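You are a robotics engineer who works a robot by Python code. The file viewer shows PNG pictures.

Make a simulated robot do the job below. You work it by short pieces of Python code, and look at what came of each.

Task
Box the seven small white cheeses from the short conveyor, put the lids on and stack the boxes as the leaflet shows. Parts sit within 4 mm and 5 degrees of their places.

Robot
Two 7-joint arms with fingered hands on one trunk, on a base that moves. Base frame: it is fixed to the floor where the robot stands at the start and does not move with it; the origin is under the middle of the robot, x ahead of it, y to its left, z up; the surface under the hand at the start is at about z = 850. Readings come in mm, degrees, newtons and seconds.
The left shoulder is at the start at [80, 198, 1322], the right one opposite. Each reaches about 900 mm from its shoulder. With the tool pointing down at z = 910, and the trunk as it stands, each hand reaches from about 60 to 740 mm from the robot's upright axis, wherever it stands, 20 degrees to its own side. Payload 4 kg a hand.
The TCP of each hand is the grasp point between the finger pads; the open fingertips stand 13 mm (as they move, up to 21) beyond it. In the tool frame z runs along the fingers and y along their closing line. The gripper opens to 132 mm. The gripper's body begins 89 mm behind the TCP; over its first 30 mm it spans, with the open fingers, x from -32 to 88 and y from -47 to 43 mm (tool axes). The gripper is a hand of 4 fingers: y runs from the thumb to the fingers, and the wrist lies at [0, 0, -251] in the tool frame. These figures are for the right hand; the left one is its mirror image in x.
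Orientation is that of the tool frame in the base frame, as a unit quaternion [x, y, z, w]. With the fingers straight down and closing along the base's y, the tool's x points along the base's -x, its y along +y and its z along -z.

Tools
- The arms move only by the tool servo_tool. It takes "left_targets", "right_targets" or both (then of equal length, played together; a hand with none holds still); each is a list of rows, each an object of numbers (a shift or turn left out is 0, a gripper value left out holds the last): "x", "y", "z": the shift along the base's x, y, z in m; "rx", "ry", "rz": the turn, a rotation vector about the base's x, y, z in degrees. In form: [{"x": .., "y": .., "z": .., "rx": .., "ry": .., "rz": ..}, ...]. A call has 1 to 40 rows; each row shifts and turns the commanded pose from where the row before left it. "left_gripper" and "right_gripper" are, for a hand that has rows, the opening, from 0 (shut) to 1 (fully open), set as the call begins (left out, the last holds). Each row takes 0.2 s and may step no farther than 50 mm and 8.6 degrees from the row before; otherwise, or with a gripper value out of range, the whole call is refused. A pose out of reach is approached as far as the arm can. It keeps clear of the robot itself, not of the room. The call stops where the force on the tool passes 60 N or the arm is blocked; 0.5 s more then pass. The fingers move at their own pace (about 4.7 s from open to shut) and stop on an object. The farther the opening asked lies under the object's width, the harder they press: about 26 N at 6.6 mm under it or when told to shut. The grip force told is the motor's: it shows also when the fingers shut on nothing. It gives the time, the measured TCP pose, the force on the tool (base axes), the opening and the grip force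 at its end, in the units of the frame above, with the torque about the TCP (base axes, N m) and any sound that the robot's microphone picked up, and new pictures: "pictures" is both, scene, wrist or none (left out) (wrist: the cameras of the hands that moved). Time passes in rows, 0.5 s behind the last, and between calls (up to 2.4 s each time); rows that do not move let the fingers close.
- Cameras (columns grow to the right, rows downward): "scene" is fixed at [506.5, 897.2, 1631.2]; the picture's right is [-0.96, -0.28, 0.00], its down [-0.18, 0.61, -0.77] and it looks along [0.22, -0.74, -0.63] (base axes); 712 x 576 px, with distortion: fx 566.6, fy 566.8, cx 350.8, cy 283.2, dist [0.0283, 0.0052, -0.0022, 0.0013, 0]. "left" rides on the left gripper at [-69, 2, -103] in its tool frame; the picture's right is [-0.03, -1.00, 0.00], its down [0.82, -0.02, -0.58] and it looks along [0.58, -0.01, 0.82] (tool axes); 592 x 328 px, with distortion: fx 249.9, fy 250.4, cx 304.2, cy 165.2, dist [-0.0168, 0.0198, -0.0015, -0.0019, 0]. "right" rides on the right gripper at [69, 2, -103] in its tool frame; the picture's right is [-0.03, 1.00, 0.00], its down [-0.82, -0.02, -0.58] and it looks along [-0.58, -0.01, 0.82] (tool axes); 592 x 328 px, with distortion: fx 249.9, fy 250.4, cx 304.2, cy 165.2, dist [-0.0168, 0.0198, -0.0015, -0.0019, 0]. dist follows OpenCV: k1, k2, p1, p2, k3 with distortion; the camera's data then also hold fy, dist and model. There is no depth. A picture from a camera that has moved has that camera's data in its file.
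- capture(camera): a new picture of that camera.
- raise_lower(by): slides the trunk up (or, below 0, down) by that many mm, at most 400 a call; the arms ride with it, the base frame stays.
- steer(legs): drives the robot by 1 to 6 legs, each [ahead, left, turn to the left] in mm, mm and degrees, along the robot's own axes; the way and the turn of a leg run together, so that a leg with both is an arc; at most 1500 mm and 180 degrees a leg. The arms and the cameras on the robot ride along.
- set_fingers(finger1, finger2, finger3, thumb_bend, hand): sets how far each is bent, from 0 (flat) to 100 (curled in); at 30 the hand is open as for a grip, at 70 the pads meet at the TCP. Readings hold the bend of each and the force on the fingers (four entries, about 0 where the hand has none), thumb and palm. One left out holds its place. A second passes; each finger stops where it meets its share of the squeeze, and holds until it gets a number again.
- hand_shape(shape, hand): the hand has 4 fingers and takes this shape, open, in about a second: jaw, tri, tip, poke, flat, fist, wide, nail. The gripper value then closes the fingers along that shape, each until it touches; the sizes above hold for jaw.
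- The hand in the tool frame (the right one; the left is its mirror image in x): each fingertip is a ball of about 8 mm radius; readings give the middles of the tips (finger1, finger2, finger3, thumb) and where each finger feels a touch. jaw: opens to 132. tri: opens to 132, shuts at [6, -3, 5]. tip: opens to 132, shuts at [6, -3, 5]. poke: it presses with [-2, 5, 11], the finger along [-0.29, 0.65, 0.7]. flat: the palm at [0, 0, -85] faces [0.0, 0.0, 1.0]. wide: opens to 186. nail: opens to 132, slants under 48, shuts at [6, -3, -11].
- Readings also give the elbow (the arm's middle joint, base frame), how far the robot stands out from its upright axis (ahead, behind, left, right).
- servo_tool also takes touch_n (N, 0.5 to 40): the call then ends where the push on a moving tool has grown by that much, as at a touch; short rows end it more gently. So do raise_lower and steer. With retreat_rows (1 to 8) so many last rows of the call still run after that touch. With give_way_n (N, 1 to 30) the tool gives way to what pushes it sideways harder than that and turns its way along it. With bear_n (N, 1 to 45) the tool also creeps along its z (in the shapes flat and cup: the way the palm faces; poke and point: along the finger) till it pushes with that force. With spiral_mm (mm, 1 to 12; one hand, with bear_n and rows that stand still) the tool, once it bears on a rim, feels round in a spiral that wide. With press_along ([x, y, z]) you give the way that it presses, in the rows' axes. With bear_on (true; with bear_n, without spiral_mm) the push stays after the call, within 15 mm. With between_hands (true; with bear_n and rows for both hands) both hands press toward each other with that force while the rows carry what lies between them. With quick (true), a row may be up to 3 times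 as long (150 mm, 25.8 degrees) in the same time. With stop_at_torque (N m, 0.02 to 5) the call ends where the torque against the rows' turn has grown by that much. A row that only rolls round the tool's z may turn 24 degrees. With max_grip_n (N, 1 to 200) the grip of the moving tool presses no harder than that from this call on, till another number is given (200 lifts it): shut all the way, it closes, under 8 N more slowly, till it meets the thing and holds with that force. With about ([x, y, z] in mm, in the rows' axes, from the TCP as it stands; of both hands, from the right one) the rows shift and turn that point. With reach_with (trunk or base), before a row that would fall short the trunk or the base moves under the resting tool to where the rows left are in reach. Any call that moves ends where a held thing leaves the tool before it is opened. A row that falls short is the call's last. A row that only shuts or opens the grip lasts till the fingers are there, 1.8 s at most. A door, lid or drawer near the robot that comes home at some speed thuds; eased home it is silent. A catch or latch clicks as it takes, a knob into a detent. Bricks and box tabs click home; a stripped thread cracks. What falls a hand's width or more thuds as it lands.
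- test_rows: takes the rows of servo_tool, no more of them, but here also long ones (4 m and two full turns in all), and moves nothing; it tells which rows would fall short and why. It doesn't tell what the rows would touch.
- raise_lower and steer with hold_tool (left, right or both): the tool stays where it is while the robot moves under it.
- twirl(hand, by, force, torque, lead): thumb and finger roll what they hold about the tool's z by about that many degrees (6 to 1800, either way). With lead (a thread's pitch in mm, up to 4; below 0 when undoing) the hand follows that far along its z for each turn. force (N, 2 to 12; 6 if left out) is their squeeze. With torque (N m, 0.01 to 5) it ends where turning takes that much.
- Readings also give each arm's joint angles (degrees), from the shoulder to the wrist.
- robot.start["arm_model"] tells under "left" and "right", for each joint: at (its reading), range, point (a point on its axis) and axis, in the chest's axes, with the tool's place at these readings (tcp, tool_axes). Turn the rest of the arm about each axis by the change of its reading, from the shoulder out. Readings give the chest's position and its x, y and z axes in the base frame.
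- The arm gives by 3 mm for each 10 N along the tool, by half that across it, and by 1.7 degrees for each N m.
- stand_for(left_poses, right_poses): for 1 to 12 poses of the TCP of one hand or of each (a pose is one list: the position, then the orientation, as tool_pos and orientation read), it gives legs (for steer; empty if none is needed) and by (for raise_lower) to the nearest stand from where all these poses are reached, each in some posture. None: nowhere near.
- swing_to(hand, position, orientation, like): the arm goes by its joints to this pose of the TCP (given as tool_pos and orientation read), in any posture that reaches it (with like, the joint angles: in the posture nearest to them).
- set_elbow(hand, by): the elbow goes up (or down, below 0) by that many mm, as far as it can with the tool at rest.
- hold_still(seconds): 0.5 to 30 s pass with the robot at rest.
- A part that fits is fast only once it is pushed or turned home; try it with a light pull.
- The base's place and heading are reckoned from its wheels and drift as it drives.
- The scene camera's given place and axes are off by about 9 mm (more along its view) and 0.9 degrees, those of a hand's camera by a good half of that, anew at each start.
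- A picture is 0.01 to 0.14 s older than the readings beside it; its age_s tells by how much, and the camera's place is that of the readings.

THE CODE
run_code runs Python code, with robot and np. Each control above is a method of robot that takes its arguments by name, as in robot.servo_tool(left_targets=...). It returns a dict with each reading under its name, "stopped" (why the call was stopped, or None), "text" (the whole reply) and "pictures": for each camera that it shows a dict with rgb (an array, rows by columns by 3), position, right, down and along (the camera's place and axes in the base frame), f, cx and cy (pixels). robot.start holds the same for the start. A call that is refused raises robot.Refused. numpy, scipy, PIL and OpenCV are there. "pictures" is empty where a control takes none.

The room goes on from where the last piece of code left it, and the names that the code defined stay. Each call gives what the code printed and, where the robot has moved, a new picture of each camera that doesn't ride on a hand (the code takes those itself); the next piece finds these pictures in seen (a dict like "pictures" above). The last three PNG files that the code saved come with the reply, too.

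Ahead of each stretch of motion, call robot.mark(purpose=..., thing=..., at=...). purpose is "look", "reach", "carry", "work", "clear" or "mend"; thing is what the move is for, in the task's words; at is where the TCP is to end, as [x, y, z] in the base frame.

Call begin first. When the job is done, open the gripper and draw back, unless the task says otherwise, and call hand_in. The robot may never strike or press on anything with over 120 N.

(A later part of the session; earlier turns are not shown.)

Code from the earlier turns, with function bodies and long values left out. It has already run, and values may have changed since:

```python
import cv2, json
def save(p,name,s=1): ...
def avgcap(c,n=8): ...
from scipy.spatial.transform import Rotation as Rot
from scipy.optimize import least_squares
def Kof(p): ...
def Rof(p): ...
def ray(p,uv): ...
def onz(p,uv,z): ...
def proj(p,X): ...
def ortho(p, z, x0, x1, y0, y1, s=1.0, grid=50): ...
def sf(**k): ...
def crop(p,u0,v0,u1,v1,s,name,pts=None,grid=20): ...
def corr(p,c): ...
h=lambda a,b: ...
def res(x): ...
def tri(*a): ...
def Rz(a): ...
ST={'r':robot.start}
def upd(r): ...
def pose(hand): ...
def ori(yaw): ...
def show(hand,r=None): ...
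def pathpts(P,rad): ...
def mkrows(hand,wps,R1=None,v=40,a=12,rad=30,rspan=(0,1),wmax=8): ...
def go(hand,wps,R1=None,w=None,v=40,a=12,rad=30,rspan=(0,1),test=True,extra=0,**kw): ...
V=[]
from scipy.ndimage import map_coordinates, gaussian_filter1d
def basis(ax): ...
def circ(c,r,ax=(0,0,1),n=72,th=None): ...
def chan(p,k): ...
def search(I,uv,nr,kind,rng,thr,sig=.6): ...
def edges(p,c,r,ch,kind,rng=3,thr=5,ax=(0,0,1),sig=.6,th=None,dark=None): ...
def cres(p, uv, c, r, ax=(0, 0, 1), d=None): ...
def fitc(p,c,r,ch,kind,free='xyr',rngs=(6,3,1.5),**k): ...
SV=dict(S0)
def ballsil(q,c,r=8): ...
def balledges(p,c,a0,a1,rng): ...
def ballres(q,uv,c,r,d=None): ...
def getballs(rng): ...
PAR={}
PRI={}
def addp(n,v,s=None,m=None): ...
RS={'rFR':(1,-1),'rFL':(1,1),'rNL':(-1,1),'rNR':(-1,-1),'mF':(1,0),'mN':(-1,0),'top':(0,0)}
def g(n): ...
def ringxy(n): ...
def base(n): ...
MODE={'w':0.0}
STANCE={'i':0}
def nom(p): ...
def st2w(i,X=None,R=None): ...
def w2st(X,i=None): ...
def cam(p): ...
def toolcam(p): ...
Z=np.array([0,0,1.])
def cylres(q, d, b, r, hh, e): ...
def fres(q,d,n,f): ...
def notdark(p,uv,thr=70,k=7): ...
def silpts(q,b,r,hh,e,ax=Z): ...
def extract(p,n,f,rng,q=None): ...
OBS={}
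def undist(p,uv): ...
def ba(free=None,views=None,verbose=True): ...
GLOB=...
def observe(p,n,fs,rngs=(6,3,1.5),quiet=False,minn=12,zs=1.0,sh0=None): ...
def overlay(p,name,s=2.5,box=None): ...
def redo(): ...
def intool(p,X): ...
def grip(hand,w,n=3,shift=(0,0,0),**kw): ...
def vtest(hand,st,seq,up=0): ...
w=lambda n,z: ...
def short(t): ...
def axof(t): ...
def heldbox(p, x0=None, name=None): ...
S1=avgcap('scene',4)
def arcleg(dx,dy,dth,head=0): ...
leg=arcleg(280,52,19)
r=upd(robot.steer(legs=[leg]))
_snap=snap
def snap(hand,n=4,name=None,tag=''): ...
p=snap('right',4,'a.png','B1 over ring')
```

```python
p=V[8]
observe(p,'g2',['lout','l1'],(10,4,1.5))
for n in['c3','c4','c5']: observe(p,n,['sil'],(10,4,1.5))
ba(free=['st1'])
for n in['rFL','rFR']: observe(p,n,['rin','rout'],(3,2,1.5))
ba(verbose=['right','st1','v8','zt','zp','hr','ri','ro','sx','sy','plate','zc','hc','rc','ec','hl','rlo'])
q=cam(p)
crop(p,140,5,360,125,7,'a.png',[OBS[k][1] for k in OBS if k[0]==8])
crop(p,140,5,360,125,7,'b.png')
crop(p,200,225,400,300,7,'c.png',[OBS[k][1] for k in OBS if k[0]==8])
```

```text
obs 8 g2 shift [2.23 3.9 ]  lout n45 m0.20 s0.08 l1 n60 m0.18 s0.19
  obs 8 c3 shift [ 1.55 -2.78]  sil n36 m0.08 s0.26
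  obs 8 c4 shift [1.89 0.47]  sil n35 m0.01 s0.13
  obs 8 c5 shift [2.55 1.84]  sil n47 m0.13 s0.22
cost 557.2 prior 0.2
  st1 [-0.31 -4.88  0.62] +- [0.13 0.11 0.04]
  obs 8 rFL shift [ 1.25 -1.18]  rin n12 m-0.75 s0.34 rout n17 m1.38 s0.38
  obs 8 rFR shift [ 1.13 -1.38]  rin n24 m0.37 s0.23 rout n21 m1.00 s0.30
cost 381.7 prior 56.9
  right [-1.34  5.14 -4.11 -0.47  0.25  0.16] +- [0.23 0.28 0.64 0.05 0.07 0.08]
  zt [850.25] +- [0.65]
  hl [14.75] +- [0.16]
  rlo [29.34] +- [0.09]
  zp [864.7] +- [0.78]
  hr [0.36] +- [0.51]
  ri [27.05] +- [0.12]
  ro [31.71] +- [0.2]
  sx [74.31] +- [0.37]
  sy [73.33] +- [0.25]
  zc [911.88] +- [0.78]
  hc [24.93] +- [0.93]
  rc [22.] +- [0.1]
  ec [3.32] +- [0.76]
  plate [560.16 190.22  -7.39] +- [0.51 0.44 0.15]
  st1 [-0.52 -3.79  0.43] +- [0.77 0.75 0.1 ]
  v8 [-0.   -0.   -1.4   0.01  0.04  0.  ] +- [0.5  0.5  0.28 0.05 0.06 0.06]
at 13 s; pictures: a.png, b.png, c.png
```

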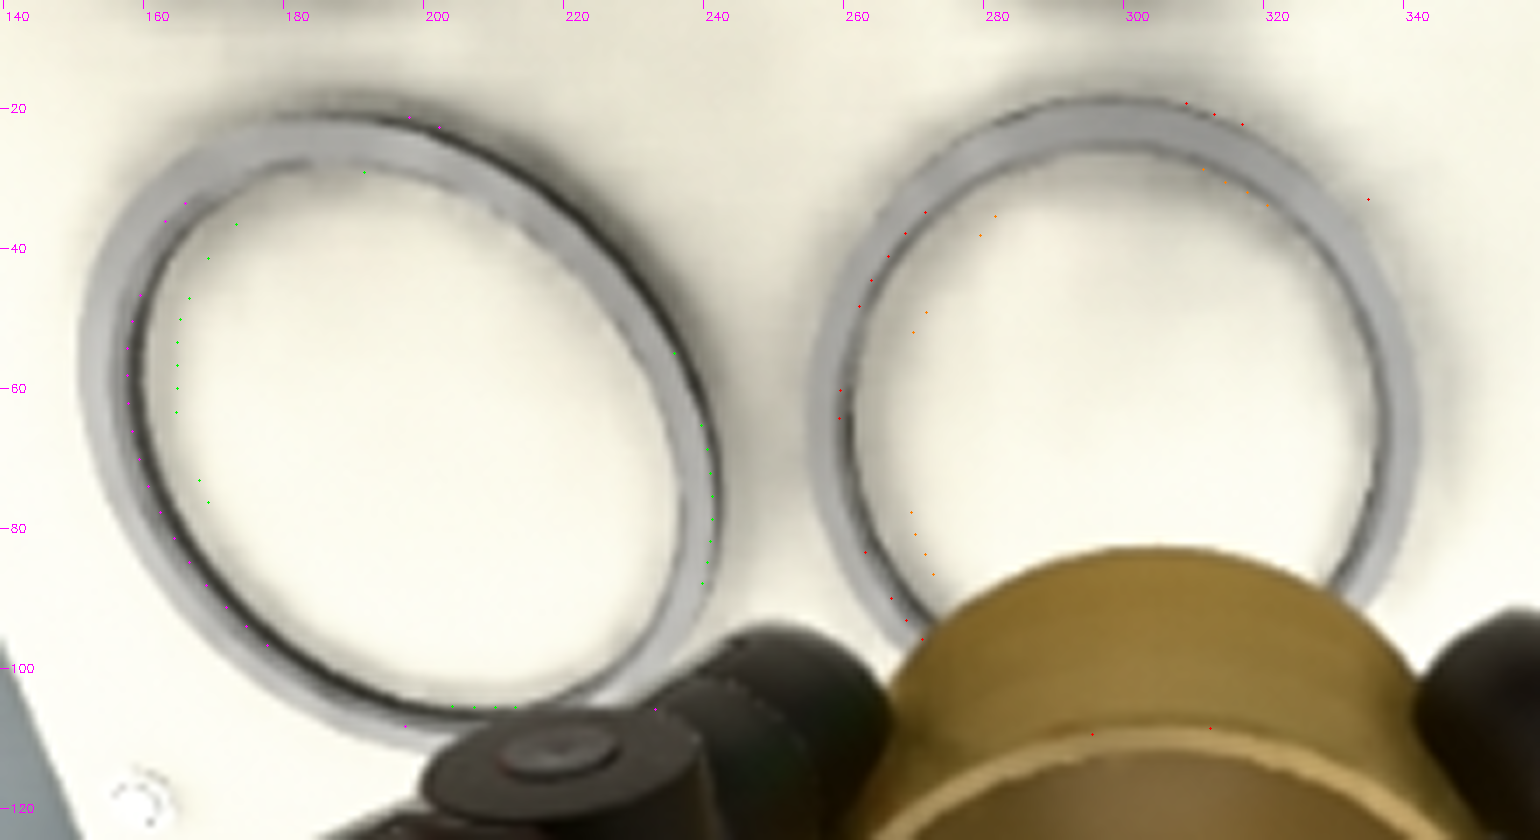

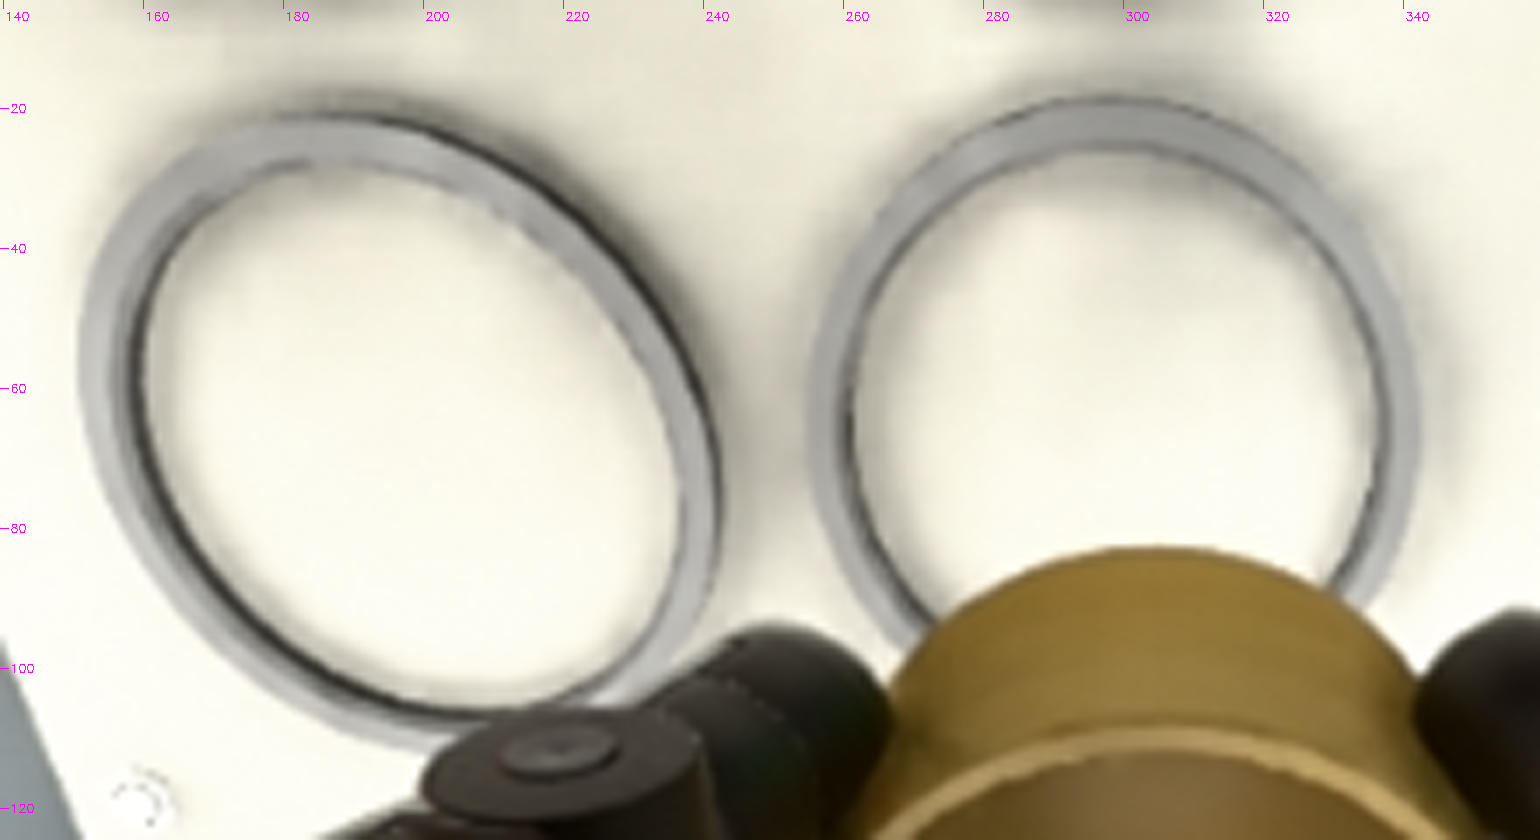

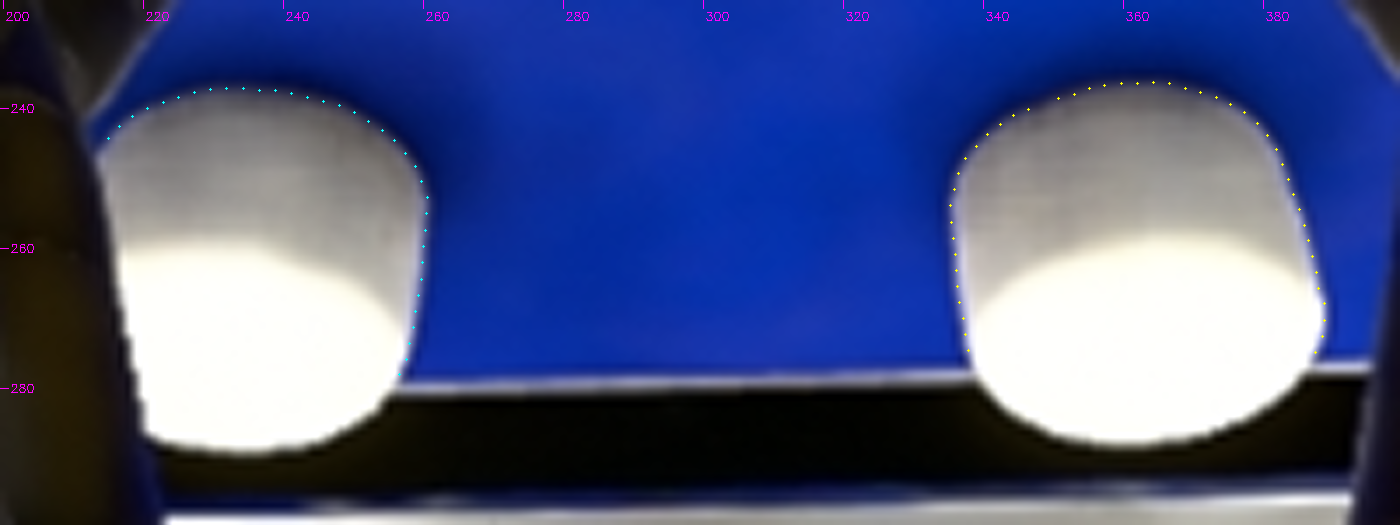

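```python
for k in list(OBS):
    if k[1] in RS: OBS.pop(k)
addp('hr',3,.4); PAR['zp'][:]=862
_extract=extract
def notbrown(p,uv,k=7):
    M=cv2.dilate(chan(p,'yel').astype(np.float32),np.ones((k,k),np.uint8)); return map_coordinates(M,[uv[:,1],uv[:,0]],order=0)<45
def extract(p,n,f,rng,q=None):
    if f not in('rin','rout','rmid'): return _extract(p,n,f,rng,q)
    q=q or cam(p); b=base(n)
    if f=='rin': uv=edges(q,b+Z*1.5,g('ri')-.3,'lum','fall',rng+.7,11)
    if f=='rout': uv=edges(q,b+Z*1.5,g('ro')+.3,'lum','rise',rng+.7,11)
    if f=='rmid': uv=edges(q,b+Z*1.5,29.5,'lum','valley',rng,8,sig=1.6)
    return uv[notdark(p,uv,55,5)&notbrown(p,uv)] if len(uv) and f!='rmid' else uv
_fres=fres
def fres(q,d,n,f):
    if f=='rmid': return cres(q,None,base(n)+Z*g('hr')/2,g('rmid'),Z,d)/1.5
    return _fres(q,d,n,f)
addp('rmid',29.5,1); GLOB.append('rmid')
for n in['rFL','rFR']: observe(V[8],n,['rin','rout'],(7,3,1.5))
for n in['rNL','rNR']: observe(V[1],n,['rin','rout'],(5,3,1.5))
for n in['rNL','rFR']: observe(V[7],n,['rin','rout'],(5,3,1.5))
for n in['rNL','rFR','rFL','rNR']: observe(S1,n,['rmid'],(3,2,1.5))
VB=['right','st1','zt','zp','hr','ri','ro','sx','sy','plate','zc','hc','rc','ec','hl','rlo']
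ba(verbose=VB+['v8'])
crop(V[8],140,5,360,125,7,'a.png',[OBS[k][1] for k in OBS if k[0]==8])
crop(V[7],480,90,592,240,6,'b.png',[OBS[k][1] for k in OBS if k[0]==7])
def resid(ids):
    for k,(p,uv,dc) in OBS.items():
        if k[0] in ids: q=cam(p); r=fres(q,dc@Rof(q).T,k[1],k[2]); print(k,len(r),'m %.2f s %.2f'%(r.mean(),r.std()))
resid([8,7,1,'S1'])
```

```text
obs 8 rFL shift [-0.97 -3.47]  rin n43 m0.29 s0.30 rout n28 m0.05 s0.23
  obs 8 rFR shift [-0.39 -3.81]  rin n62 m0.49 s0.27 rout n26 m0.50 s0.29
  obs 1 rNL shift [-0.46  0.29]  rin n70 m0.40 s0.13 rout n29 m0.63 s0.16
  obs 1 rNR shift [-0.35 -0.32]  rin n71 m0.40 s0.10 rout n25 m0.64 s0.17
  obs 7 rNL shift [-1.61 -2.67]  rin n30 m0.68 s0.37 rout n34 m-1.26 s0.36
  no 7 rFR rin 0
  obs S1 rNL shift [-0.22 -1.4 ]  rmid n72 m0.06 s0.10
  obs S1 rFR shift [-0.86 -1.67]  rmid n72 m0.07 s0.08
  obs S1 rFL shift [-0.82 -1.43]  rmid n72 m0.06 s0.10
  obs S1 rNR shift [-0.35 -1.68]  rmid n72 m0.08 s0.09
cost 395.3 prior 62.6
  right [-1.36  5.03 -4.57 -0.53  0.29  0.09] +- [0.22 0.28 0.62 0.05 0.07 0.08]
  zt [850.61] +- [0.65]
  hl [14.75] +- [0.16]
  rlo [29.4] +- [0.09]
  zp [862.19] +- [0.7]
  hr [1.85] +- [0.32]
  ri [27.41] +- [0.1]
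  ro [32.19] +- [0.13]
  sx [74.6] +- [0.38]
  sy [73.98] +- [0.23]
  zc [911.81] +- [0.77]
  hc [25.77] +- [0.93]
  rc [22.08] +- [0.1]
  ec [3.71] +- [0.76]
  plate [559.85 189.41  -7.44] +- [0.5  0.41 0.13]
  st1 [-0.21 -0.68  0.22] +- [0.77 0.73 0.1 ]
  v8 [-0.   -0.   -1.73 -0.03 -0.01  0.  ] +- [0.5  0.5  0.27 0.05 0.06 0.06]
(1, 'B1', 'rim') 68 m -0.07 s 0.06
(1, 'B1', 'foot') 21 m -0.15 s 0.06
('S1', 'red', 'lout') 47 m -0.03 s 0.14
('S1', 'red', 'l1') 54 m 0.06 s 0.20
(7, 'red', 'lout') 56 m -0.04 s 0.11
(7, 'red', 'l1') 71 m -0.02 s 0.08
('S1', 'bl1', 'lout') 25 m 0.10 s 0.16
('S1', 'bl1', 'l1') 43 m 0.16 s 0.15
(7, 'bl1', 'lout') 32 m 0.06 s 0.14
(7, 'bl1', 'l1') 39 m 0.02 s 0.09
(8, 'g2', 'lout') 45 m -0.09 s 0.11
(8, 'g2', 'l1') 60 m -0.02 s 0.06
(8, 'c3', 'sil') 36 m -0.09 s 0.27
(8, 'c4', 'sil') 35 m 0.08 s 0.19
(8, 'c5', 'sil') 47 m 0.08 s 0.18
(8, 'rFL', 'rin') 43 m 0.08 s 0.11
(8, 'rFL', 'rout') 28 m -0.06 s 0.18
(8, 'rFR', 'rin') 62 m -0.01 s 0.21
(8, 'rFR', 'rout') 26 m 0.16 s 0.18
(1, 'rNL', 'rin') 70 m -0.09 s 0.13
(1, 'rNL', 'rout') 29 m 0.18 s 0.20
(1, 'rNR', 'rin') 71 m -0.08 s 0.12
(1, 'rNR', 'rout') 25 m 0.19 s 0.19
(7, 'rNL', 'rin') 30 m 0.53 s 0.45
(7, 'rNL', 'rout') 34 m -0.65 s 0.27
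('S1', 'rNL', 'rmid') 72 m -0.01 s 0.11
('S1', 'rFR', 'rmid') 72 m 0.02 s 0.12
('S1', 'rFL', 'rmid') 72 m -0.00 s 0.15
('S1', 'rNR', 'rmid') 72 m 0.02 s 0.10
at 13 s; pictures: a.png, b.png
```

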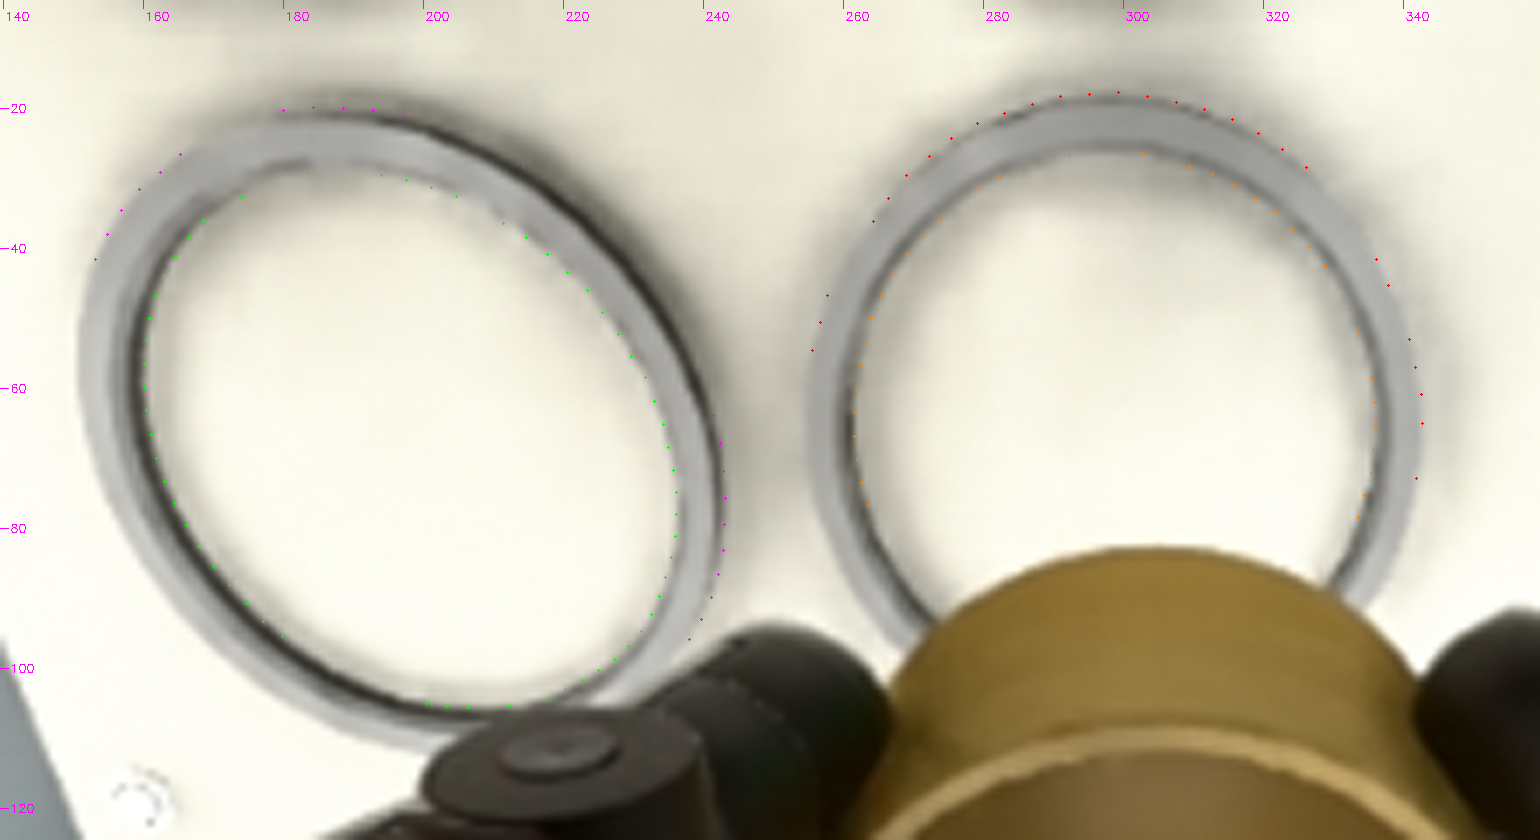

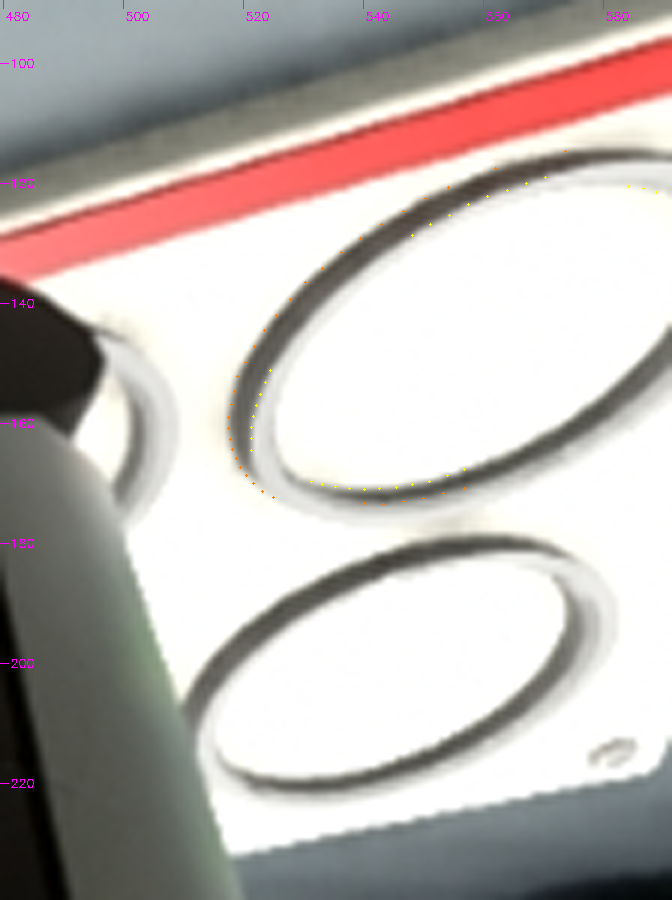

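```python
for k in [(7,'rNL','rin'),(7,'rNL','rout')]: OBS.pop(k)
VS=np.array([1,1,1,.08,.08,.08])
def widen():
    for n in PRI:
        if n[0]=='v': PRI[n]=(np.zeros(6),VS)
widen(); ba(verbose=VB+['v8'])
def t2w(p,X=None,v=None):
    q=cam(p); t=toolcam(p); M=Rof(q)@Rof(t).T
    return M@(np.array(X)-t['position'])+q['position'] if v is None else M@np.array(v)
def dw2st(d): 
    i=STANCE['i']; return Rz(-PAR['st%d'%i][2]).apply(d) if i else np.array(d,float)
def loc(p,extra=[]):
    widen(); ba(free=['v%d'%p['id']]+extra,views=[p['id']])
p=V[8]; x=heldbox(p)
d=dw2st(base('rFL')+Z*10-t2w(p,x[:3])); print(d,t2w(p,v=axof(x[3:]))*57.3)
p0,_=pose('right')
go('right',[p0+d+Z*25,p0+d],v=25,a=9,rad=15)
p=snap('right',4,'a.png','B1 low'); x=heldbox(p,x)
for n in['rFL','rFR']: observe(p,n,['rin','rout'],(5,3,1.5))
observe(p,'g2',['lout','l1'],(5,3,1.5)); loc(p)
print('to go',base('rFL')-t2w(p,x[:3]),t2w(p,v=axof(x[3:]))*57.3); overlay(p,'a.png')
```

```text
cost 327.0 prior 37.6
  right [-1.38  5.05 -4.37 -0.52  0.3   0.07] +- [0.25 0.29 0.68 0.06 0.09 0.1 ]
  zt [850.66] +- [0.82]
  hl [14.72] +- [0.16]
  rlo [29.36] +- [0.11]
  zp [861.75] +- [0.94]
  hr [2.93] +- [0.37]
  ri [27.42] +- [0.12]
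  ro [32.17] +- [0.15]
  sx [74.38] +- [0.45]
  sy [73.83] +- [0.3]
  zc [911.67] +- [0.88]
  hc [25.83] +- [0.93]
  rc [22.03] +- [0.11]
  ec [3.77] +- [0.76]
  plate [559.94 188.95  -7.49] +- [0.7  0.67 0.15]
  st1 [-0.33 -1.21  0.19] +- [1.26 1.28 0.12]
  v8 [-0.   -0.   -2.07 -0.01 -0.04  0.  ] +- [1.   1.   0.42 0.06 0.08 0.08]
held box [-0.6  -0.   23.28  0.09  0.28] n 72 26 rms 0.18
[-18.45  -0.75 -49.68] [ 0.49 -0.25 57.3 ]
t 14.5 stop None | pos [600.9, 220.7, 894.7] rot [-7.57  0.1   0.24] F [-0.5, -0.5, 0.0] w 36.1 gf 4.5 ff [4.6, 4.4, 5.2, 0.1, 4.4, 0.0] chest [285.8, 55.4, 1408.6]
    right_touch: [[14.4, 20.8, 4.4], [-15.0, 20.4, 5.4], [-15.6, -21.1, 5.0], [14.4, -21.4, 4.9]]
    right joints allow a turn about the tool's z of: [60.0, -300.0]
view 9 B1 low [ 533.5  232.8 1000.7] [0. 0. 0.]
held box [-0.18 -0.15 23.47  0.46  0.99] n 65 26 rms 0.28
  no 9 rFL rin 0
  obs 9 rFR shift [ 0.8  -0.13]  rin n33 m0.01 s0.18 rout n11 m0.11 s0.35
  obs 9 g2 shift [0.75 0.07]  lout n26 m-0.01 s0.07 l1 n72 m-0.05 s0.20
cost 19.6 prior 1.3
  v9 [-0.78 -0.18 -0.38  0.05 -0.03  0.02] +- [0.12 0.17 0.15 0.06 0.07 0.04]
to go [  1.79   0.52 -10.4 ] [ 1.3  -0.02 57.29]
at 14 s; pictures: scene, a.png
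```

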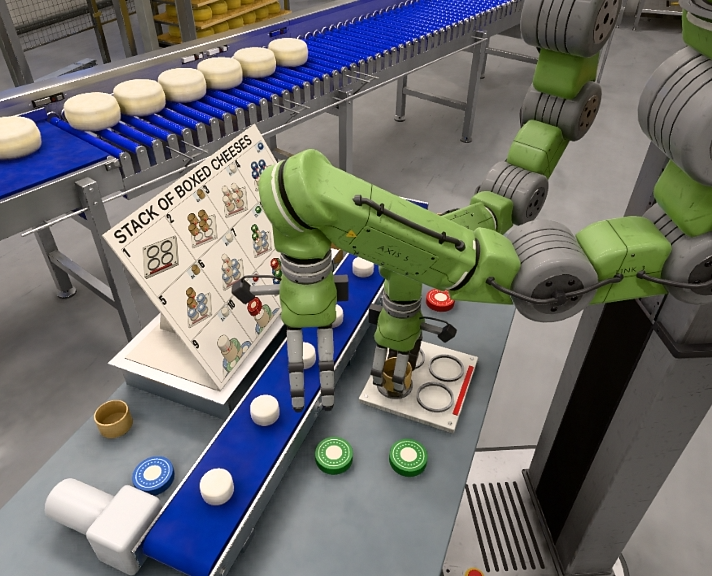

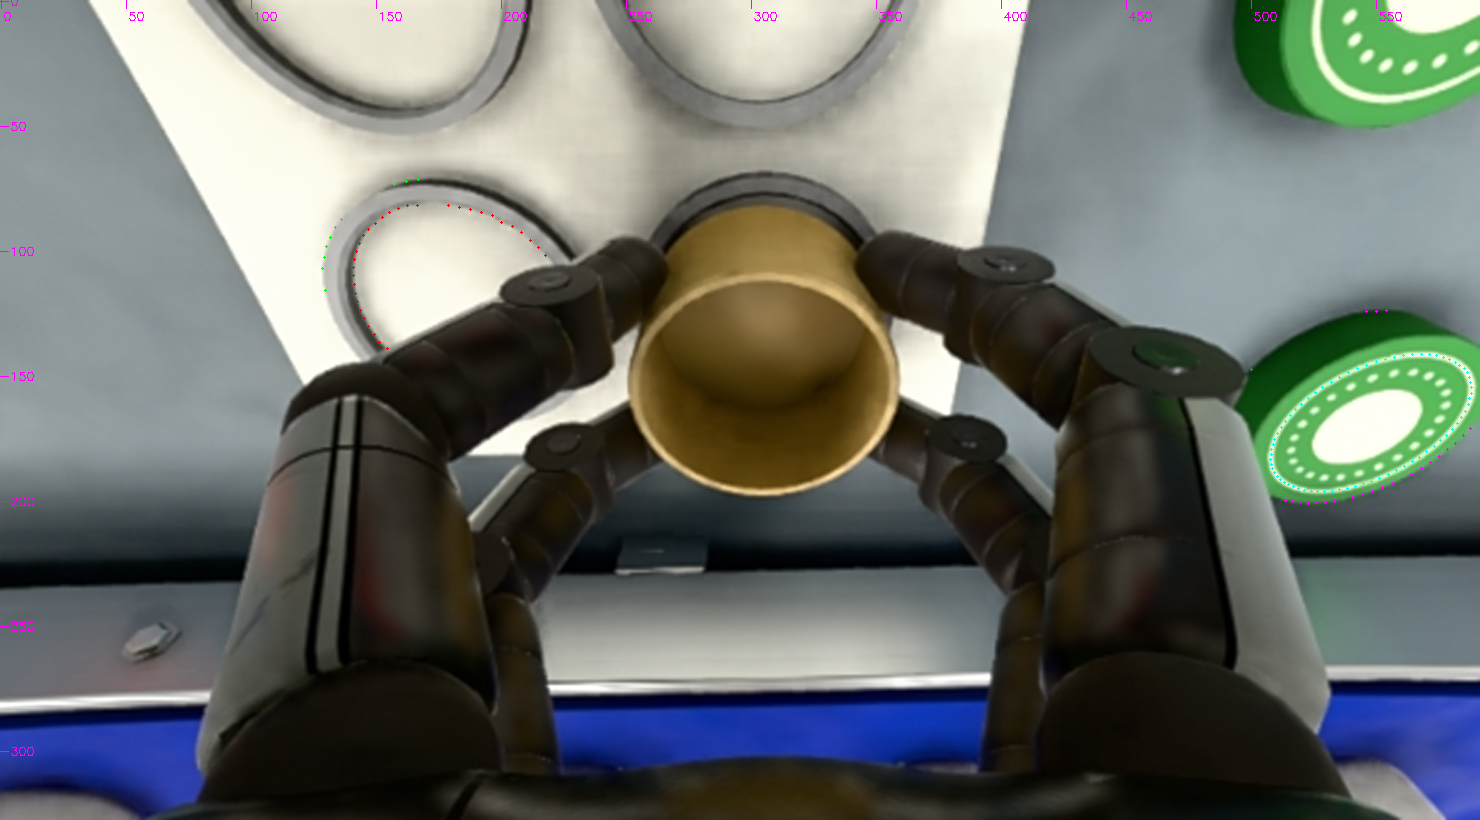

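```python
addp('rbi',24,1); GLOB.append('rbi')
_extract2=extract
def extract(p,n,f,rng,q=None):
    if f!='rimin': return _extract2(p,n,f,rng,q)
    q=q or cam(p); uv=edges(q,base(n)+Z*g('hb'),g('rbi'),'rg','rise',rng,8)
    return uv[notdark(p,uv,55,5)] if len(uv) else uv
_fres2=fres
def fres(q,d,n,f):
    if f=='rimin': return cres(q,None,base(n)+Z*g('hb'),g('rbi'),Z,d)*2
    return _fres2(q,d,n,f)
observe(V[4],'B1',['rim','rimin','foot'],(2,1.5)); observe(V[2],'B1',['rim','rimin','foot'],(2,1.5)); OBS.pop((4,'B1','rim'))
p=V[9]
for n in['rNL','rNR']: observe(p,n,['rin','rout'],(4,3,1.5))
observe(p,'g1',['l1','lout'],(3,2,1.5))
ba(verbose=VB+['v8','v9','rbi','rbm','rbo','hb'])
def heldbox(p,x0=None,name=None):
    q=toolcam(p); sg=1 if p['hand']=='right' else -1
    x=np.array([0,0,24,0,0.]) if x0 is None else np.array(x0,float); az=0 if sg>0 else 180
    for rng in(7,4,2.01,2,1.5):
        ax=axof(x[3:]); b=x[:3]; r=g('rbm') if rng>2 else g('rbi')
        u1=edges(q,b+ax*g('hb'),r,'rg','ridge',rng,5,ax=ax,sig=2.) if rng>2 else edges(q,b+ax*g('hb'),r,'rg','rise',rng,6,ax=ax)
        u2=edges(q,b,g('rbo'),'yel','fall',rng,5,ax=ax,th=az+np.arange(-50,51,4.))
        d1,d2=ray(q,u1),ray(q,u2)
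        F=lambda x:np.r_[cres(q,None,x[:3]+axof(x[3:])*g('hb'),r,axof(x[3:]),d1),cres(q,None,x[:3],g('rbo'),axof(x[3:]),d2),x[3:]/50]
        s=least_squares(F,x,loss='soft_l1',f_scale=.4); x=s.x
    print('held box',x,'n',len(u1),len(u2),'rms',np.std(s.fun).round(2))
    if name: crop(p,230,60,380,215,7,name,[u1,u2])
    return x
for v in V[4:10]: x=heldbox(v)
print('to go',base('rFL')-t2w(p,x[:3]),t2w(p,v=axof(x[3:]))*57.3); resid([9])
```

```text
obs 4 B1 shift [0.01 0.  ]  rim n65 m-0.03 s0.15 rimin n71 m0.44 s0.25 foot n15 m0.16 s0.10
  obs 2 B1 shift [0.01 0.01]  rim n72 m-0.00 s0.09 rimin n71 m-0.24 s0.22 foot n21 m-0.00 s0.08
  obs 9 rNL shift [0.73 0.11]  rin n26 m-0.00 s0.08 rout n6 m0.07 s0.26
  obs 9 rNR shift [0.69 0.15]  rin n16 m0.01 s0.07 rout n13 m0.12 s0.40
  obs 9 g1 shift [0.48 0.33]  l1 n20 m0.00 s0.11 lout n11 m0.25 s0.20
cost 341.4 prior 39.2
  right [-1.36  4.96 -4.3  -0.56  0.29  0.05] +- [0.24 0.28 0.68 0.05 0.09 0.1 ]
  zt [850.68] +- [0.81]
  hb [33.3] +- [0.22]
  rbm [25.04] +- [0.07]
  rbo [25.85] +- [0.16]
  hl [14.72] +- [0.16]
  rlo [29.35] +- [0.1]
  zp [861.56] +- [0.9]
  hr [3.05] +- [0.33]
  ri [27.51] +- [0.12]
  ro [32.26] +- [0.14]
  sx [73.97] +- [0.31]
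  sy [74.] +- [0.29]
  zc [911.74] +- [0.87]
  hc [25.76] +- [0.93]
  rc [22.02] +- [0.11]
  ec [3.76] +- [0.76]
  plate [559.78 188.93  -7.52] +- [0.69 0.67 0.14]
  st1 [-1.3  -1.29  0.22] +- [1.   1.04 0.1 ]
  v8 [ 0.46  0.16 -1.88 -0.02 -0.02 -0.01] +- [0.71 0.71 0.39 0.06 0.07 0.06]
  v9 [-0.47 -0.17 -0.26  0.08 -0.06  0.01] +- [0.71 0.71 0.4  0.06 0.07 0.06]
  rbi [23.97] +- [0.08]
held box [ 0.8   1.95 24.94 -0.21 -0.22] n 72 26 rms 0.15
held box [-0.36  0.25 22.84 -0.33 -0.19] n 72 26 rms 0.16
held box [ 0.01 -0.49 22.43  0.44  1.11] n 72 25 rms 0.14
held box [-0.18 -0.5  22.81 -0.08  0.54] n 72 25 rms 0.14
held box [-0.3   0.01 22.94  0.09 -0.09] n 72 26 rms 0.15
held box [ 0.13 -0.16 23.01  0.46  0.72] n 72 26 rms 0.18
to go [  2.43   0.59 -11.18] [ 1.   -0.01 57.29]
(9, 'rFR', 'rin') 33 m 0.06 s 0.18
(9, 'rFR', 'rout') 11 m 0.16 s 0.29
(9, 'g2', 'lout') 26 m -0.11 s 0.15
(9, 'g2', 'l1') 72 m -0.01 s 0.05
(9, 'rNL', 'rin') 26 m -0.02 s 0.08
(9, 'rNL', 'rout') 6 m -0.01 s 0.26
(9, 'rNR', 'rin') 16 m 0.12 s 0.11
(9, 'rNR', 'rout') 13 m 0.09 s 0.29
(9, 'g1', 'l1') 20 m 0.01 s 0.13
(9, 'g1', 'lout') 11 m 0.22 s 0.13
at 14 s; pictures: none, as the robot has not moved
```

```python
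def rel(hand,steps,w=None,**kw):
    rows=[]
    for s in steps:
        d=dict(x=float(s[0])/1000,y=float(s[1])/1000,z=float(s[2])/1000)
        if len(s)>3: d.update(rx=float(s[3]),ry=float(s[4]),rz=float(s[5]))
        rows.append(d)
    k={hand+'_targets':rows}
    if w is not None: k[hand+'_gripper']=w/132
    r=upd(robot.servo_tool(**k,**kw)); show(hand,r); return r
rel('right',[(2.3,.6,-4),(0,0,-4),(0,0,-2.5),(0,0,-1.5)],touch_n=3)
p=snap('right',4,None,'B1 down'); x=heldbox(p,x)
for n in['rNL','rNR','rFR']: observe(p,n,['rin','rout'],(5,3,1.5))
observe(p,'g2',['lout','l1'],(5,3,1.5)); loc(p)
print('to go',base('rFL')-t2w(p,x[:3]),t2w(p,v=axof(x[3:]))*57.3); overlay(p,'a.png')
```

```text
t 16.1 stop stopped in row 4 (right hand): the force on the tool changed by as much as was asked; the commanded pose now lies on the row's line, as far along as the tool got | pos [604.3, 221.9, 885.7] rot [-7.57  0.1   0.24] F [1.0, 0.0, 0.2] w 36.9 gf 3.9 ff [4.9, 4.7, 5.7, 0.1, 4.5, 0.0] chest [285.8, 55.7, 1408.5]
    right_touch: [[14.9, 20.9, 5.3], [-14.8, 20.4, 4.8], [-14.7, -21.0, 4.6], [14.9, -21.2, 4.6]]
    right joints allow a turn about the tool's z of: [60.0, -300.0]
    stopped in row 4 (right hand): the force on the tool changed by as much as was asked; the commanded pose now lies on the row's line, as far along as the tool got
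view 10 B1 down [536.1 231.5 988.7] [0. 0. 0.]
held box [-0.46 -0.16 23.03  0.34 -0.41] n 72 26 rms 0.16
  obs 10 rNL shift [ 0.28 -0.88]  rin n24 m-0.00 s0.08
  obs 10 rNR shift [ 0.34 -0.74]  rin n12 m-0.01 s0.10 rout n9 m0.19 s0.33
  obs 10 rFR shift [ 0.3  -0.87]  rin n34 m-0.00 s0.13 rout n18 m0.25 s0.35
  obs 10 g2 shift [-0.2  -0.99]  lout n26 m-0.02 s0.09 l1 n53 m-0.07 s0.17
cost 21.1 prior 1.6
  v10 [-0.25  0.77 -0.13  0.05 -0.03 -0.05] +- [0.07 0.12 0.13 0.06 0.07 0.03]
to go [-1.47 -0.41 -0.82] [-0.18 -0.08 57.3 ]
at 16 s; pictures: scene, a.png
```

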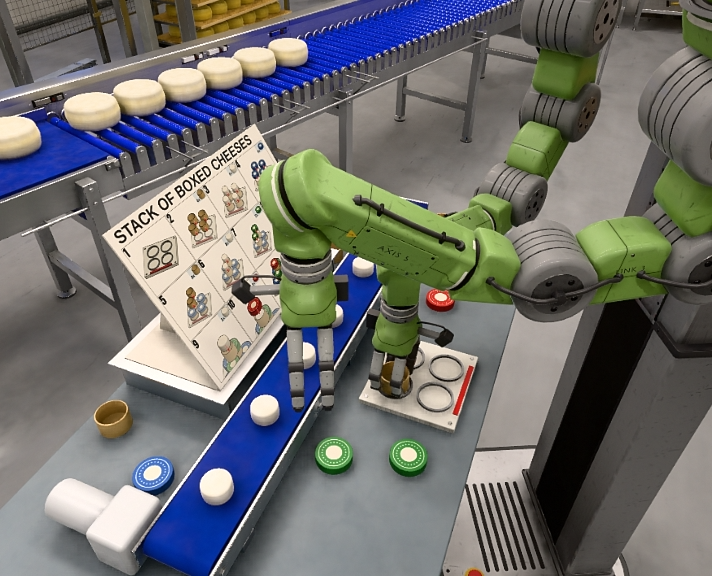

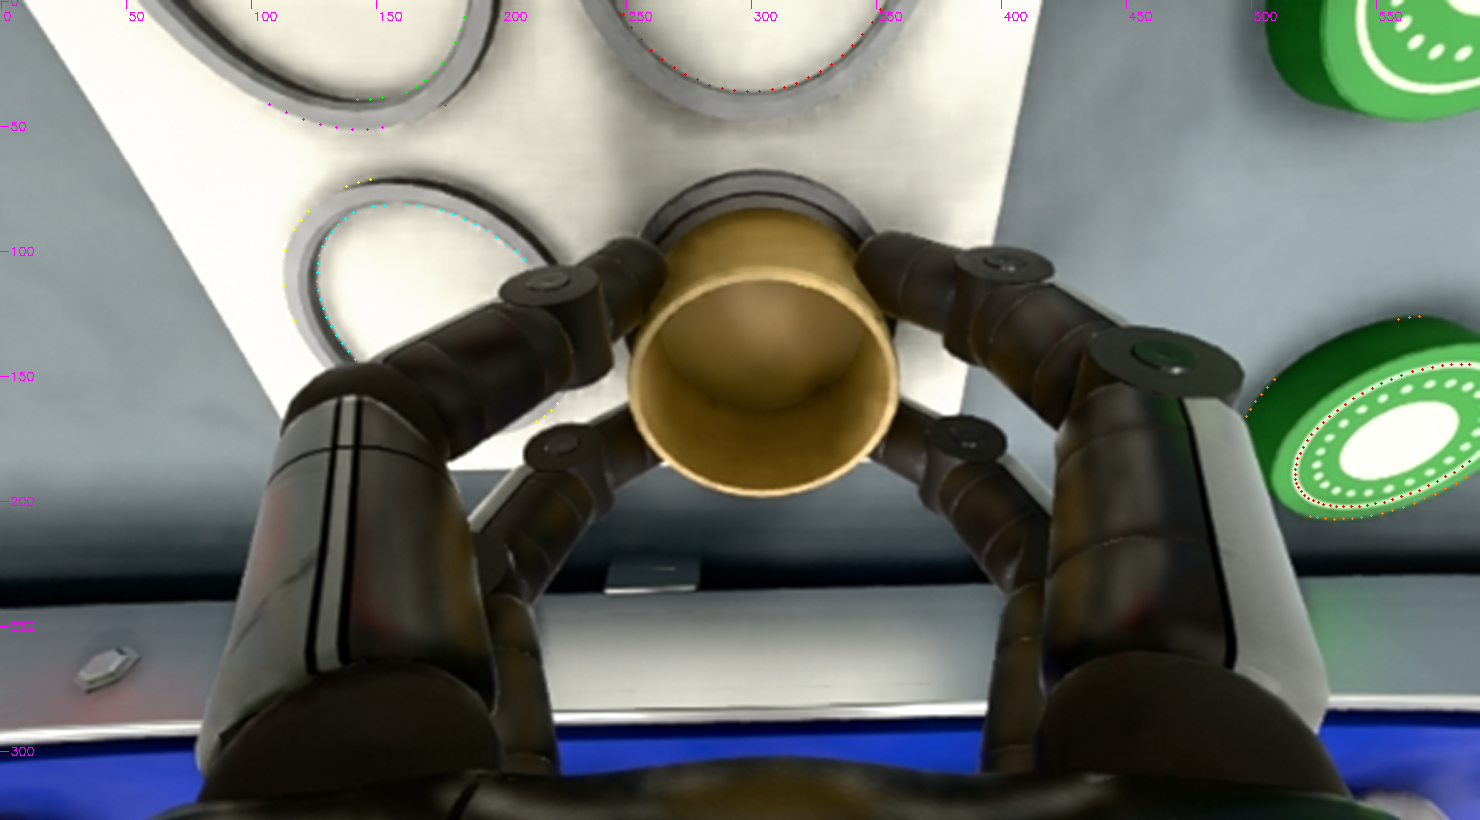

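```python
robot.mark(purpose='clear',thing='box',at=[603,222,930])
rel('right',[(-.8,-.2,-.3),(0,0,0)],w=54)
b=w2st(base('B5')); p0,_=pose('right')
robot.mark(purpose='reach',thing='box',at=list((b+Z*26).round()))
go('right',[[p0[0],p0[1],975],[720,0,985],b+[0,0,125],b+[0,0,95]],ori(-7.4),rad=50,v=45,a=14)
p=snap('right',4,None,'over B5')
for n in['B5','B4','B6']: observe(p,n,['rim','rimin'],(6,3,1.5))
for n in['bl2','bl3']: observe(p,n,['lout','l1'],(5,3,1.5))
loc(p); overlay(p,'a.png'); resid([p['id']])
```

```text
t 17.4 stop None | pos [602.6, 220.4, 885.8] rot [-7.45  0.21  0.36] F [0.1, 0.4, 0.5] w 53.6 gf 0.0 ff [0.0, 0.0, 0.1, 0.0, 0.0, 0.0] chest [285.7, 55.5, 1408.6]
    right joints allow a turn about the tool's z of: [60.0, -300.0]
t 21.4 stop None | pos [800.8, -211.7, 944.0] rot [-7.45  0.23  0.01] F [-0.3, 0.6, -0.7] w 53.5 gf 0.1 ff [0.0, 0.0, 0.1, 0.0, 0.0, 0.0] chest [285.8, 53.8, 1408.2]
    right joints allow a turn about the tool's z of: [150.0, -210.0]
view 11 over B5 [ 732.7 -199.5 1048.8] [0. 0. 0.]
  obs 11 B5 shift [-0.53 -2.8 ]  rim n72 m-0.17 s0.09 rimin n72 m-0.24 s0.21
  obs 11 B4 shift [-0.08 -2.98]  rim n38 m-0.11 s0.11 rimin n32 m-0.03 s0.24
  obs 11 B6 shift [-0.46 -3.19]  rim n36 m0.05 s0.12 rimin n37 m-0.42 s0.20
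  obs 11 bl2 shift [-0.27 -2.57]  lout n37 m0.05 s0.13 l1 n32 m-0.02 s0.14
  obs 11 bl3 shift [-1.33 -3.15]  lout n56 m-0.09 s0.09 l1 n72 m-0.01 s0.10
cost 153.0 prior 17.9
  v11 [ 0.14  2.62  0.57  0.21 -0.07  0.13] +- [0.05 0.06 0.09 0.04 0.03 0.02]
(11, 'B5', 'rim') 72 m -0.05 s 0.14
(11, 'B5', 'rimin') 72 m -0.01 s 0.32
(11, 'B4', 'rim') 38 m -0.08 s 0.24
(11, 'B4', 'rimin') 32 m -0.06 s 0.45
(11, 'B6', 'rim') 36 m 0.06 s 0.25
(11, 'B6', 'rimin') 37 m -0.43 s 0.40
(11, 'bl2', 'lout') 37 m 0.06 s 0.29
(11, 'bl2', 'l1') 32 m -0.21 s 0.09
(11, 'bl3', 'lout') 56 m 0.03 s 0.20
(11, 'bl3', 'l1') 72 m 0.09 s 0.18
at 21 s; pictures: scene, a.png
```

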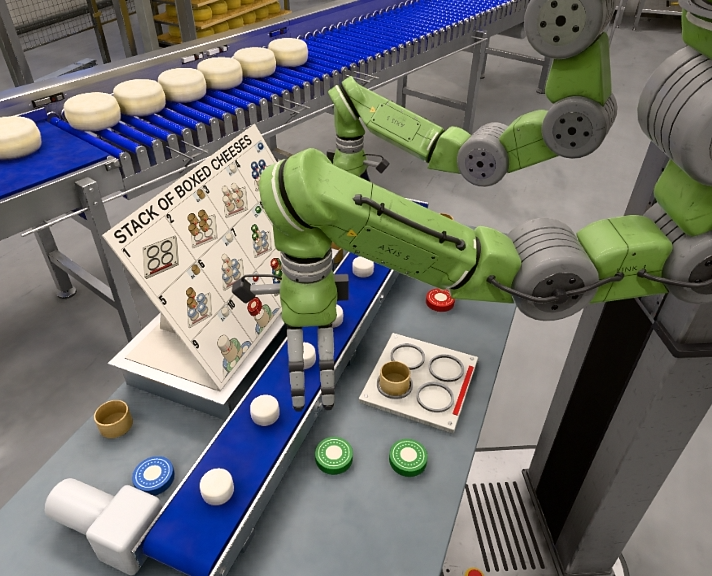

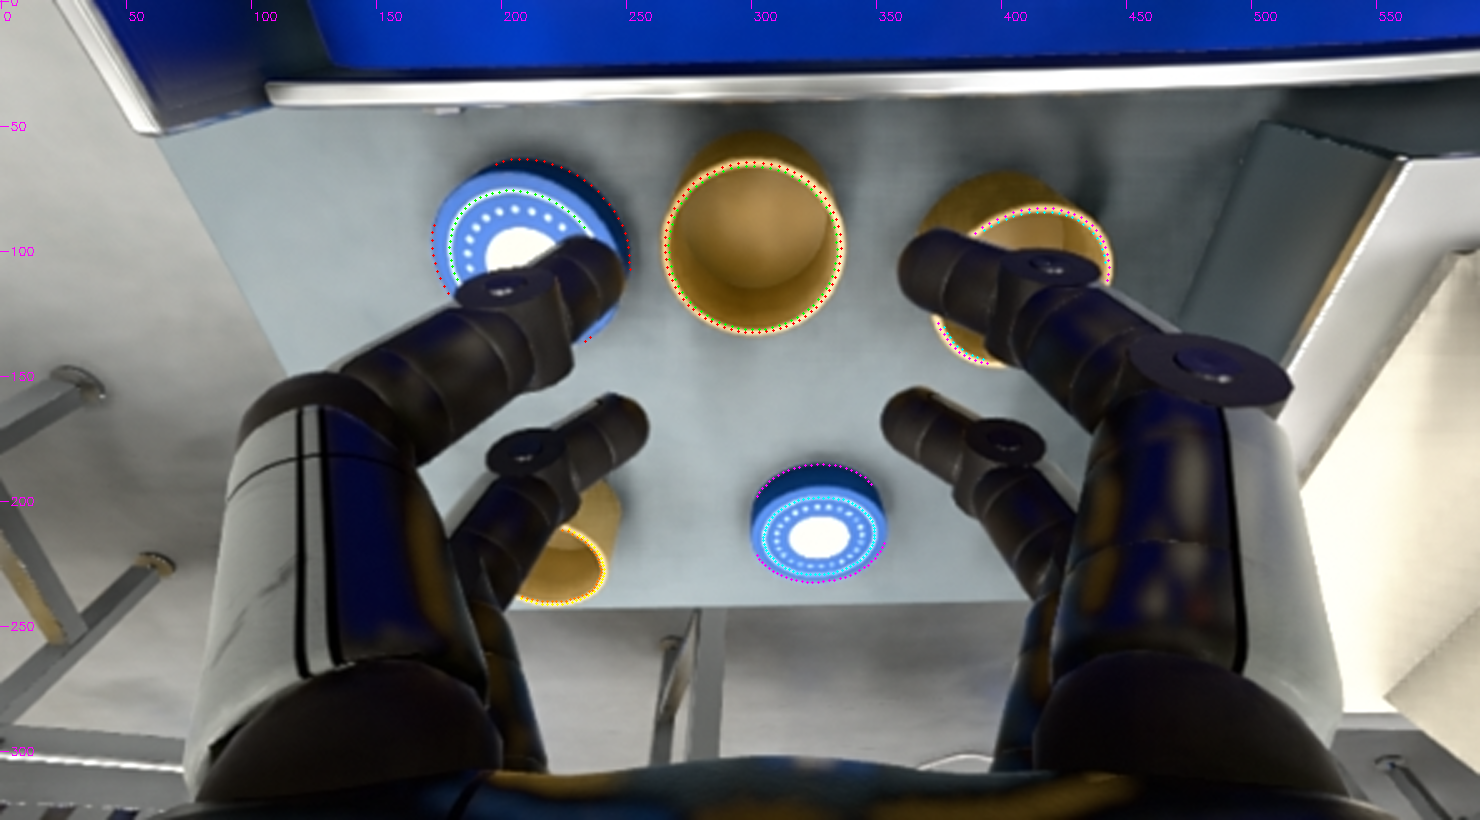

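```python
import time
t0=time.time(); ba(verbose=['right','st1','v11','B4','B5','B6','bl2','bl3','zt']); print(time.time()-t0)
q=cam(p); q0=cam(V[0]); qs=cam(SV)
f25=lambda a,b:((a+.5)/2.5-.5,(b+.5)/2.5-.5)
corner=tri((q,f25(1408,157)),(q0,h(747,457)),(qs,h(677,499))); print('stand corner',corner)
railend=tri((q,f25(272,105)),(q0,h(424,409))); print('rail end',railend)
endp=tri((q,f25(150,133)),(q0,h(407,436)),(qs,h(767,388))); print('end plate',endp)
ex=Rz(-7.4).apply([1,0,0]); ey=Rz(-7.4).apply([0,1,0])
rl=onz(q,[f25(400,104),f25(760,96),f25(1200,84)],railend[2]); print(rl)
for n in['B4','B5','bl2','bl3']: print(n,'rail',(base(n)-rl)@ex,'stand',(corner-base(n))@ey,(corner-base(n))@ex,'endplate',(endp-base(n))@ex,(endp-base(n))@ey)
print(onz(q,[f25(1400,157),f25(1287,360),f25(1295,365)],corner[2]))
print(intool(p,base('B5')))
```

```text
cost 397.6 prior 42.4
  right [-1.32  4.97 -4.39 -0.55  0.27  0.1 ] +- [0.22 0.28 0.68 0.05 0.07 0.08]
  zt [850.3] +- [0.74]
  B4 [ 824.84 -134.62] +- [0.92 0.78]
  B5 [ 801.13 -211.77] +- [0.93 0.8 ]
  B6 [ 917.66 -317.46] +- [1.18 1.05]
  bl2 [ 801.96 -284.72] +- [1.   0.87]
  bl3 [ 939.62 -204.74] +- [1.14 0.99]
  st1 [-1.04 -0.43  0.3 ] +- [0.79 0.75 0.08]
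  v11 [0.11 0.83 0.5  0.05 0.04 0.06] +- [0.78 0.8  0.35 0.06 0.06 0.06]
1.029994249343872
stand corner [788.26 -71.9  920.06]
rail end [ 744.37 -307.35  906.08]
end plate [ 743.7  -311.36  932.89]
[[ 747.98 -280.2   906.08]
 [ 757.92 -203.19  906.08]
 [ 769.86 -109.55  906.08]]
B4 rail [57.48 57.53 57.75] stand 57.493877763530755 -44.352578534721616 endplate -57.70334814643871 -185.71475210090176
B5 rail [43.9  43.95 44.17] stand 137.05205313675745 -30.772711021962408 endplate -44.12348063367949 -106.15657672767507
bl2 rail [54.12 54.17 54.39] stand 209.2879974143396 -40.995589643808195 endplate -54.34635925552527 -33.92063245009293
bl3 rail [180.33 180.38 180.6 ] stand 112.23919569014981 -167.20240816922936 endplate -180.55317778094644 -130.96943417428267
[[787.39 -74.25 920.06]
 [835.18 -79.95 920.06]
 [837.07 -77.44 920.06]]
[-0.09 -2.42 94.98]
at 21 s; pictures: none, as the robot has not moved
```

```python
def tcpw(p): return t2w(p,[0,0,0])
def down(hand,p,target,w=None,v=30,a=11,**kw):
    d=dw2st(np.array(target)-tcpw(p)); p0,_=pose(hand); print('down',d)
    return go(hand,[p0+[d[0],d[1],d[2]*.45],p0+d],w=w,v=v,a=a,rad=15,**kw)
down('right',p,base('B5')+Z*26)
p=snap('right',4,None,'around B5'); x=heldbox(p,[0,0,26,0,0])
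observe(p,'B5',['rim','rimin','foot'],(6,3,1.5)); OBS.pop((p['id'],'B5','rim')); observe(p,'bl3',['lout','l1'],(5,3,1.5)); loc(p)
d=dw2st(base('B5')-tcpw(p)); print(d)
assert np.hypot(*d[:2])<4
grip('right',0,4,(d[0]*.7,d[1]*.7,0),max_grip_n=4)
p=snap('right',4,'a.png','B5 held'); x=heldbox(p,x)
```

```text
down [ -0.64  -2.29 -68.98]
t 22.9 stop None | pos [798.5, -212.9, 877.4] rot [-7.45  0.23  0.01] F [1.2, -0.4, 0.7] w 53.5 gf 0.2 ff [0.1, 0.0, 0.0, 0.1, 0.1, 0.0] chest [285.8, 53.6, 1408.2]
    right joints allow a turn about the tool's z of: [130.0, -220.0]
view 12 around B5 [ 732.  -201.7  980.8] [0. 0. 0.]
held box [-0.1   0.22 26.35 -0.08 -0.17] n 72 24 rms 0.15
  obs 12 B5 shift [-0.38 -0.06]  rim n66 m0.05 s0.13 rimin n71 m0.72 s0.24 foot n6 m0.56 s0.20
  obs 12 bl3 shift [-0.39  0.07]  lout n56 m0.07 s0.13 l1 n72 m0.05 s0.15
cost 25.9 prior 3.0
  v12 [ 0.92 -0.01 -0.76 -0.   -0.1   0.  ] +- [0.09 0.04 0.14 0.07 0.04 0.03]
[  0.06   0.16 -26.41]
t 25.3 stop None | pos [798.2, -212.4, 877.4] rot [-7.45  0.22  0.13] F [-0.8, -0.2, -0.2] w 37.9 gf 4.3 ff [3.1, 3.3, 2.9, 0.1, 3.4, 0.1] chest [285.9, 53.6, 1408.2]
    left_mean force: [-0.11, -0.06, -0.14]
    right_mean force: [0.04, 0.03, 0.25]
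    right_touch: [[15.1, 20.6, 5.5], [-15.2, 20.9, 4.3], [-15.0, -20.9, 4.7], [15.6, -20.1, 5.5]]
    right joints allow a turn about the tool's z of: [130.0, -220.0]
   tips [[18.7, 25.3, 4.9], [-18.1, 25.2, 4.5], [-18.1, -25.7, 5.8], [18.9, -25.3, 6.1]]
view 13 B5 held [ 731.7 -201.2  980.9] [0. 0. 0.]
held box [-0.17  0.09 25.83  0.25  0.2 ] n 72 24 rms 0.26
at 25 s; pictures: scene, a.png
```

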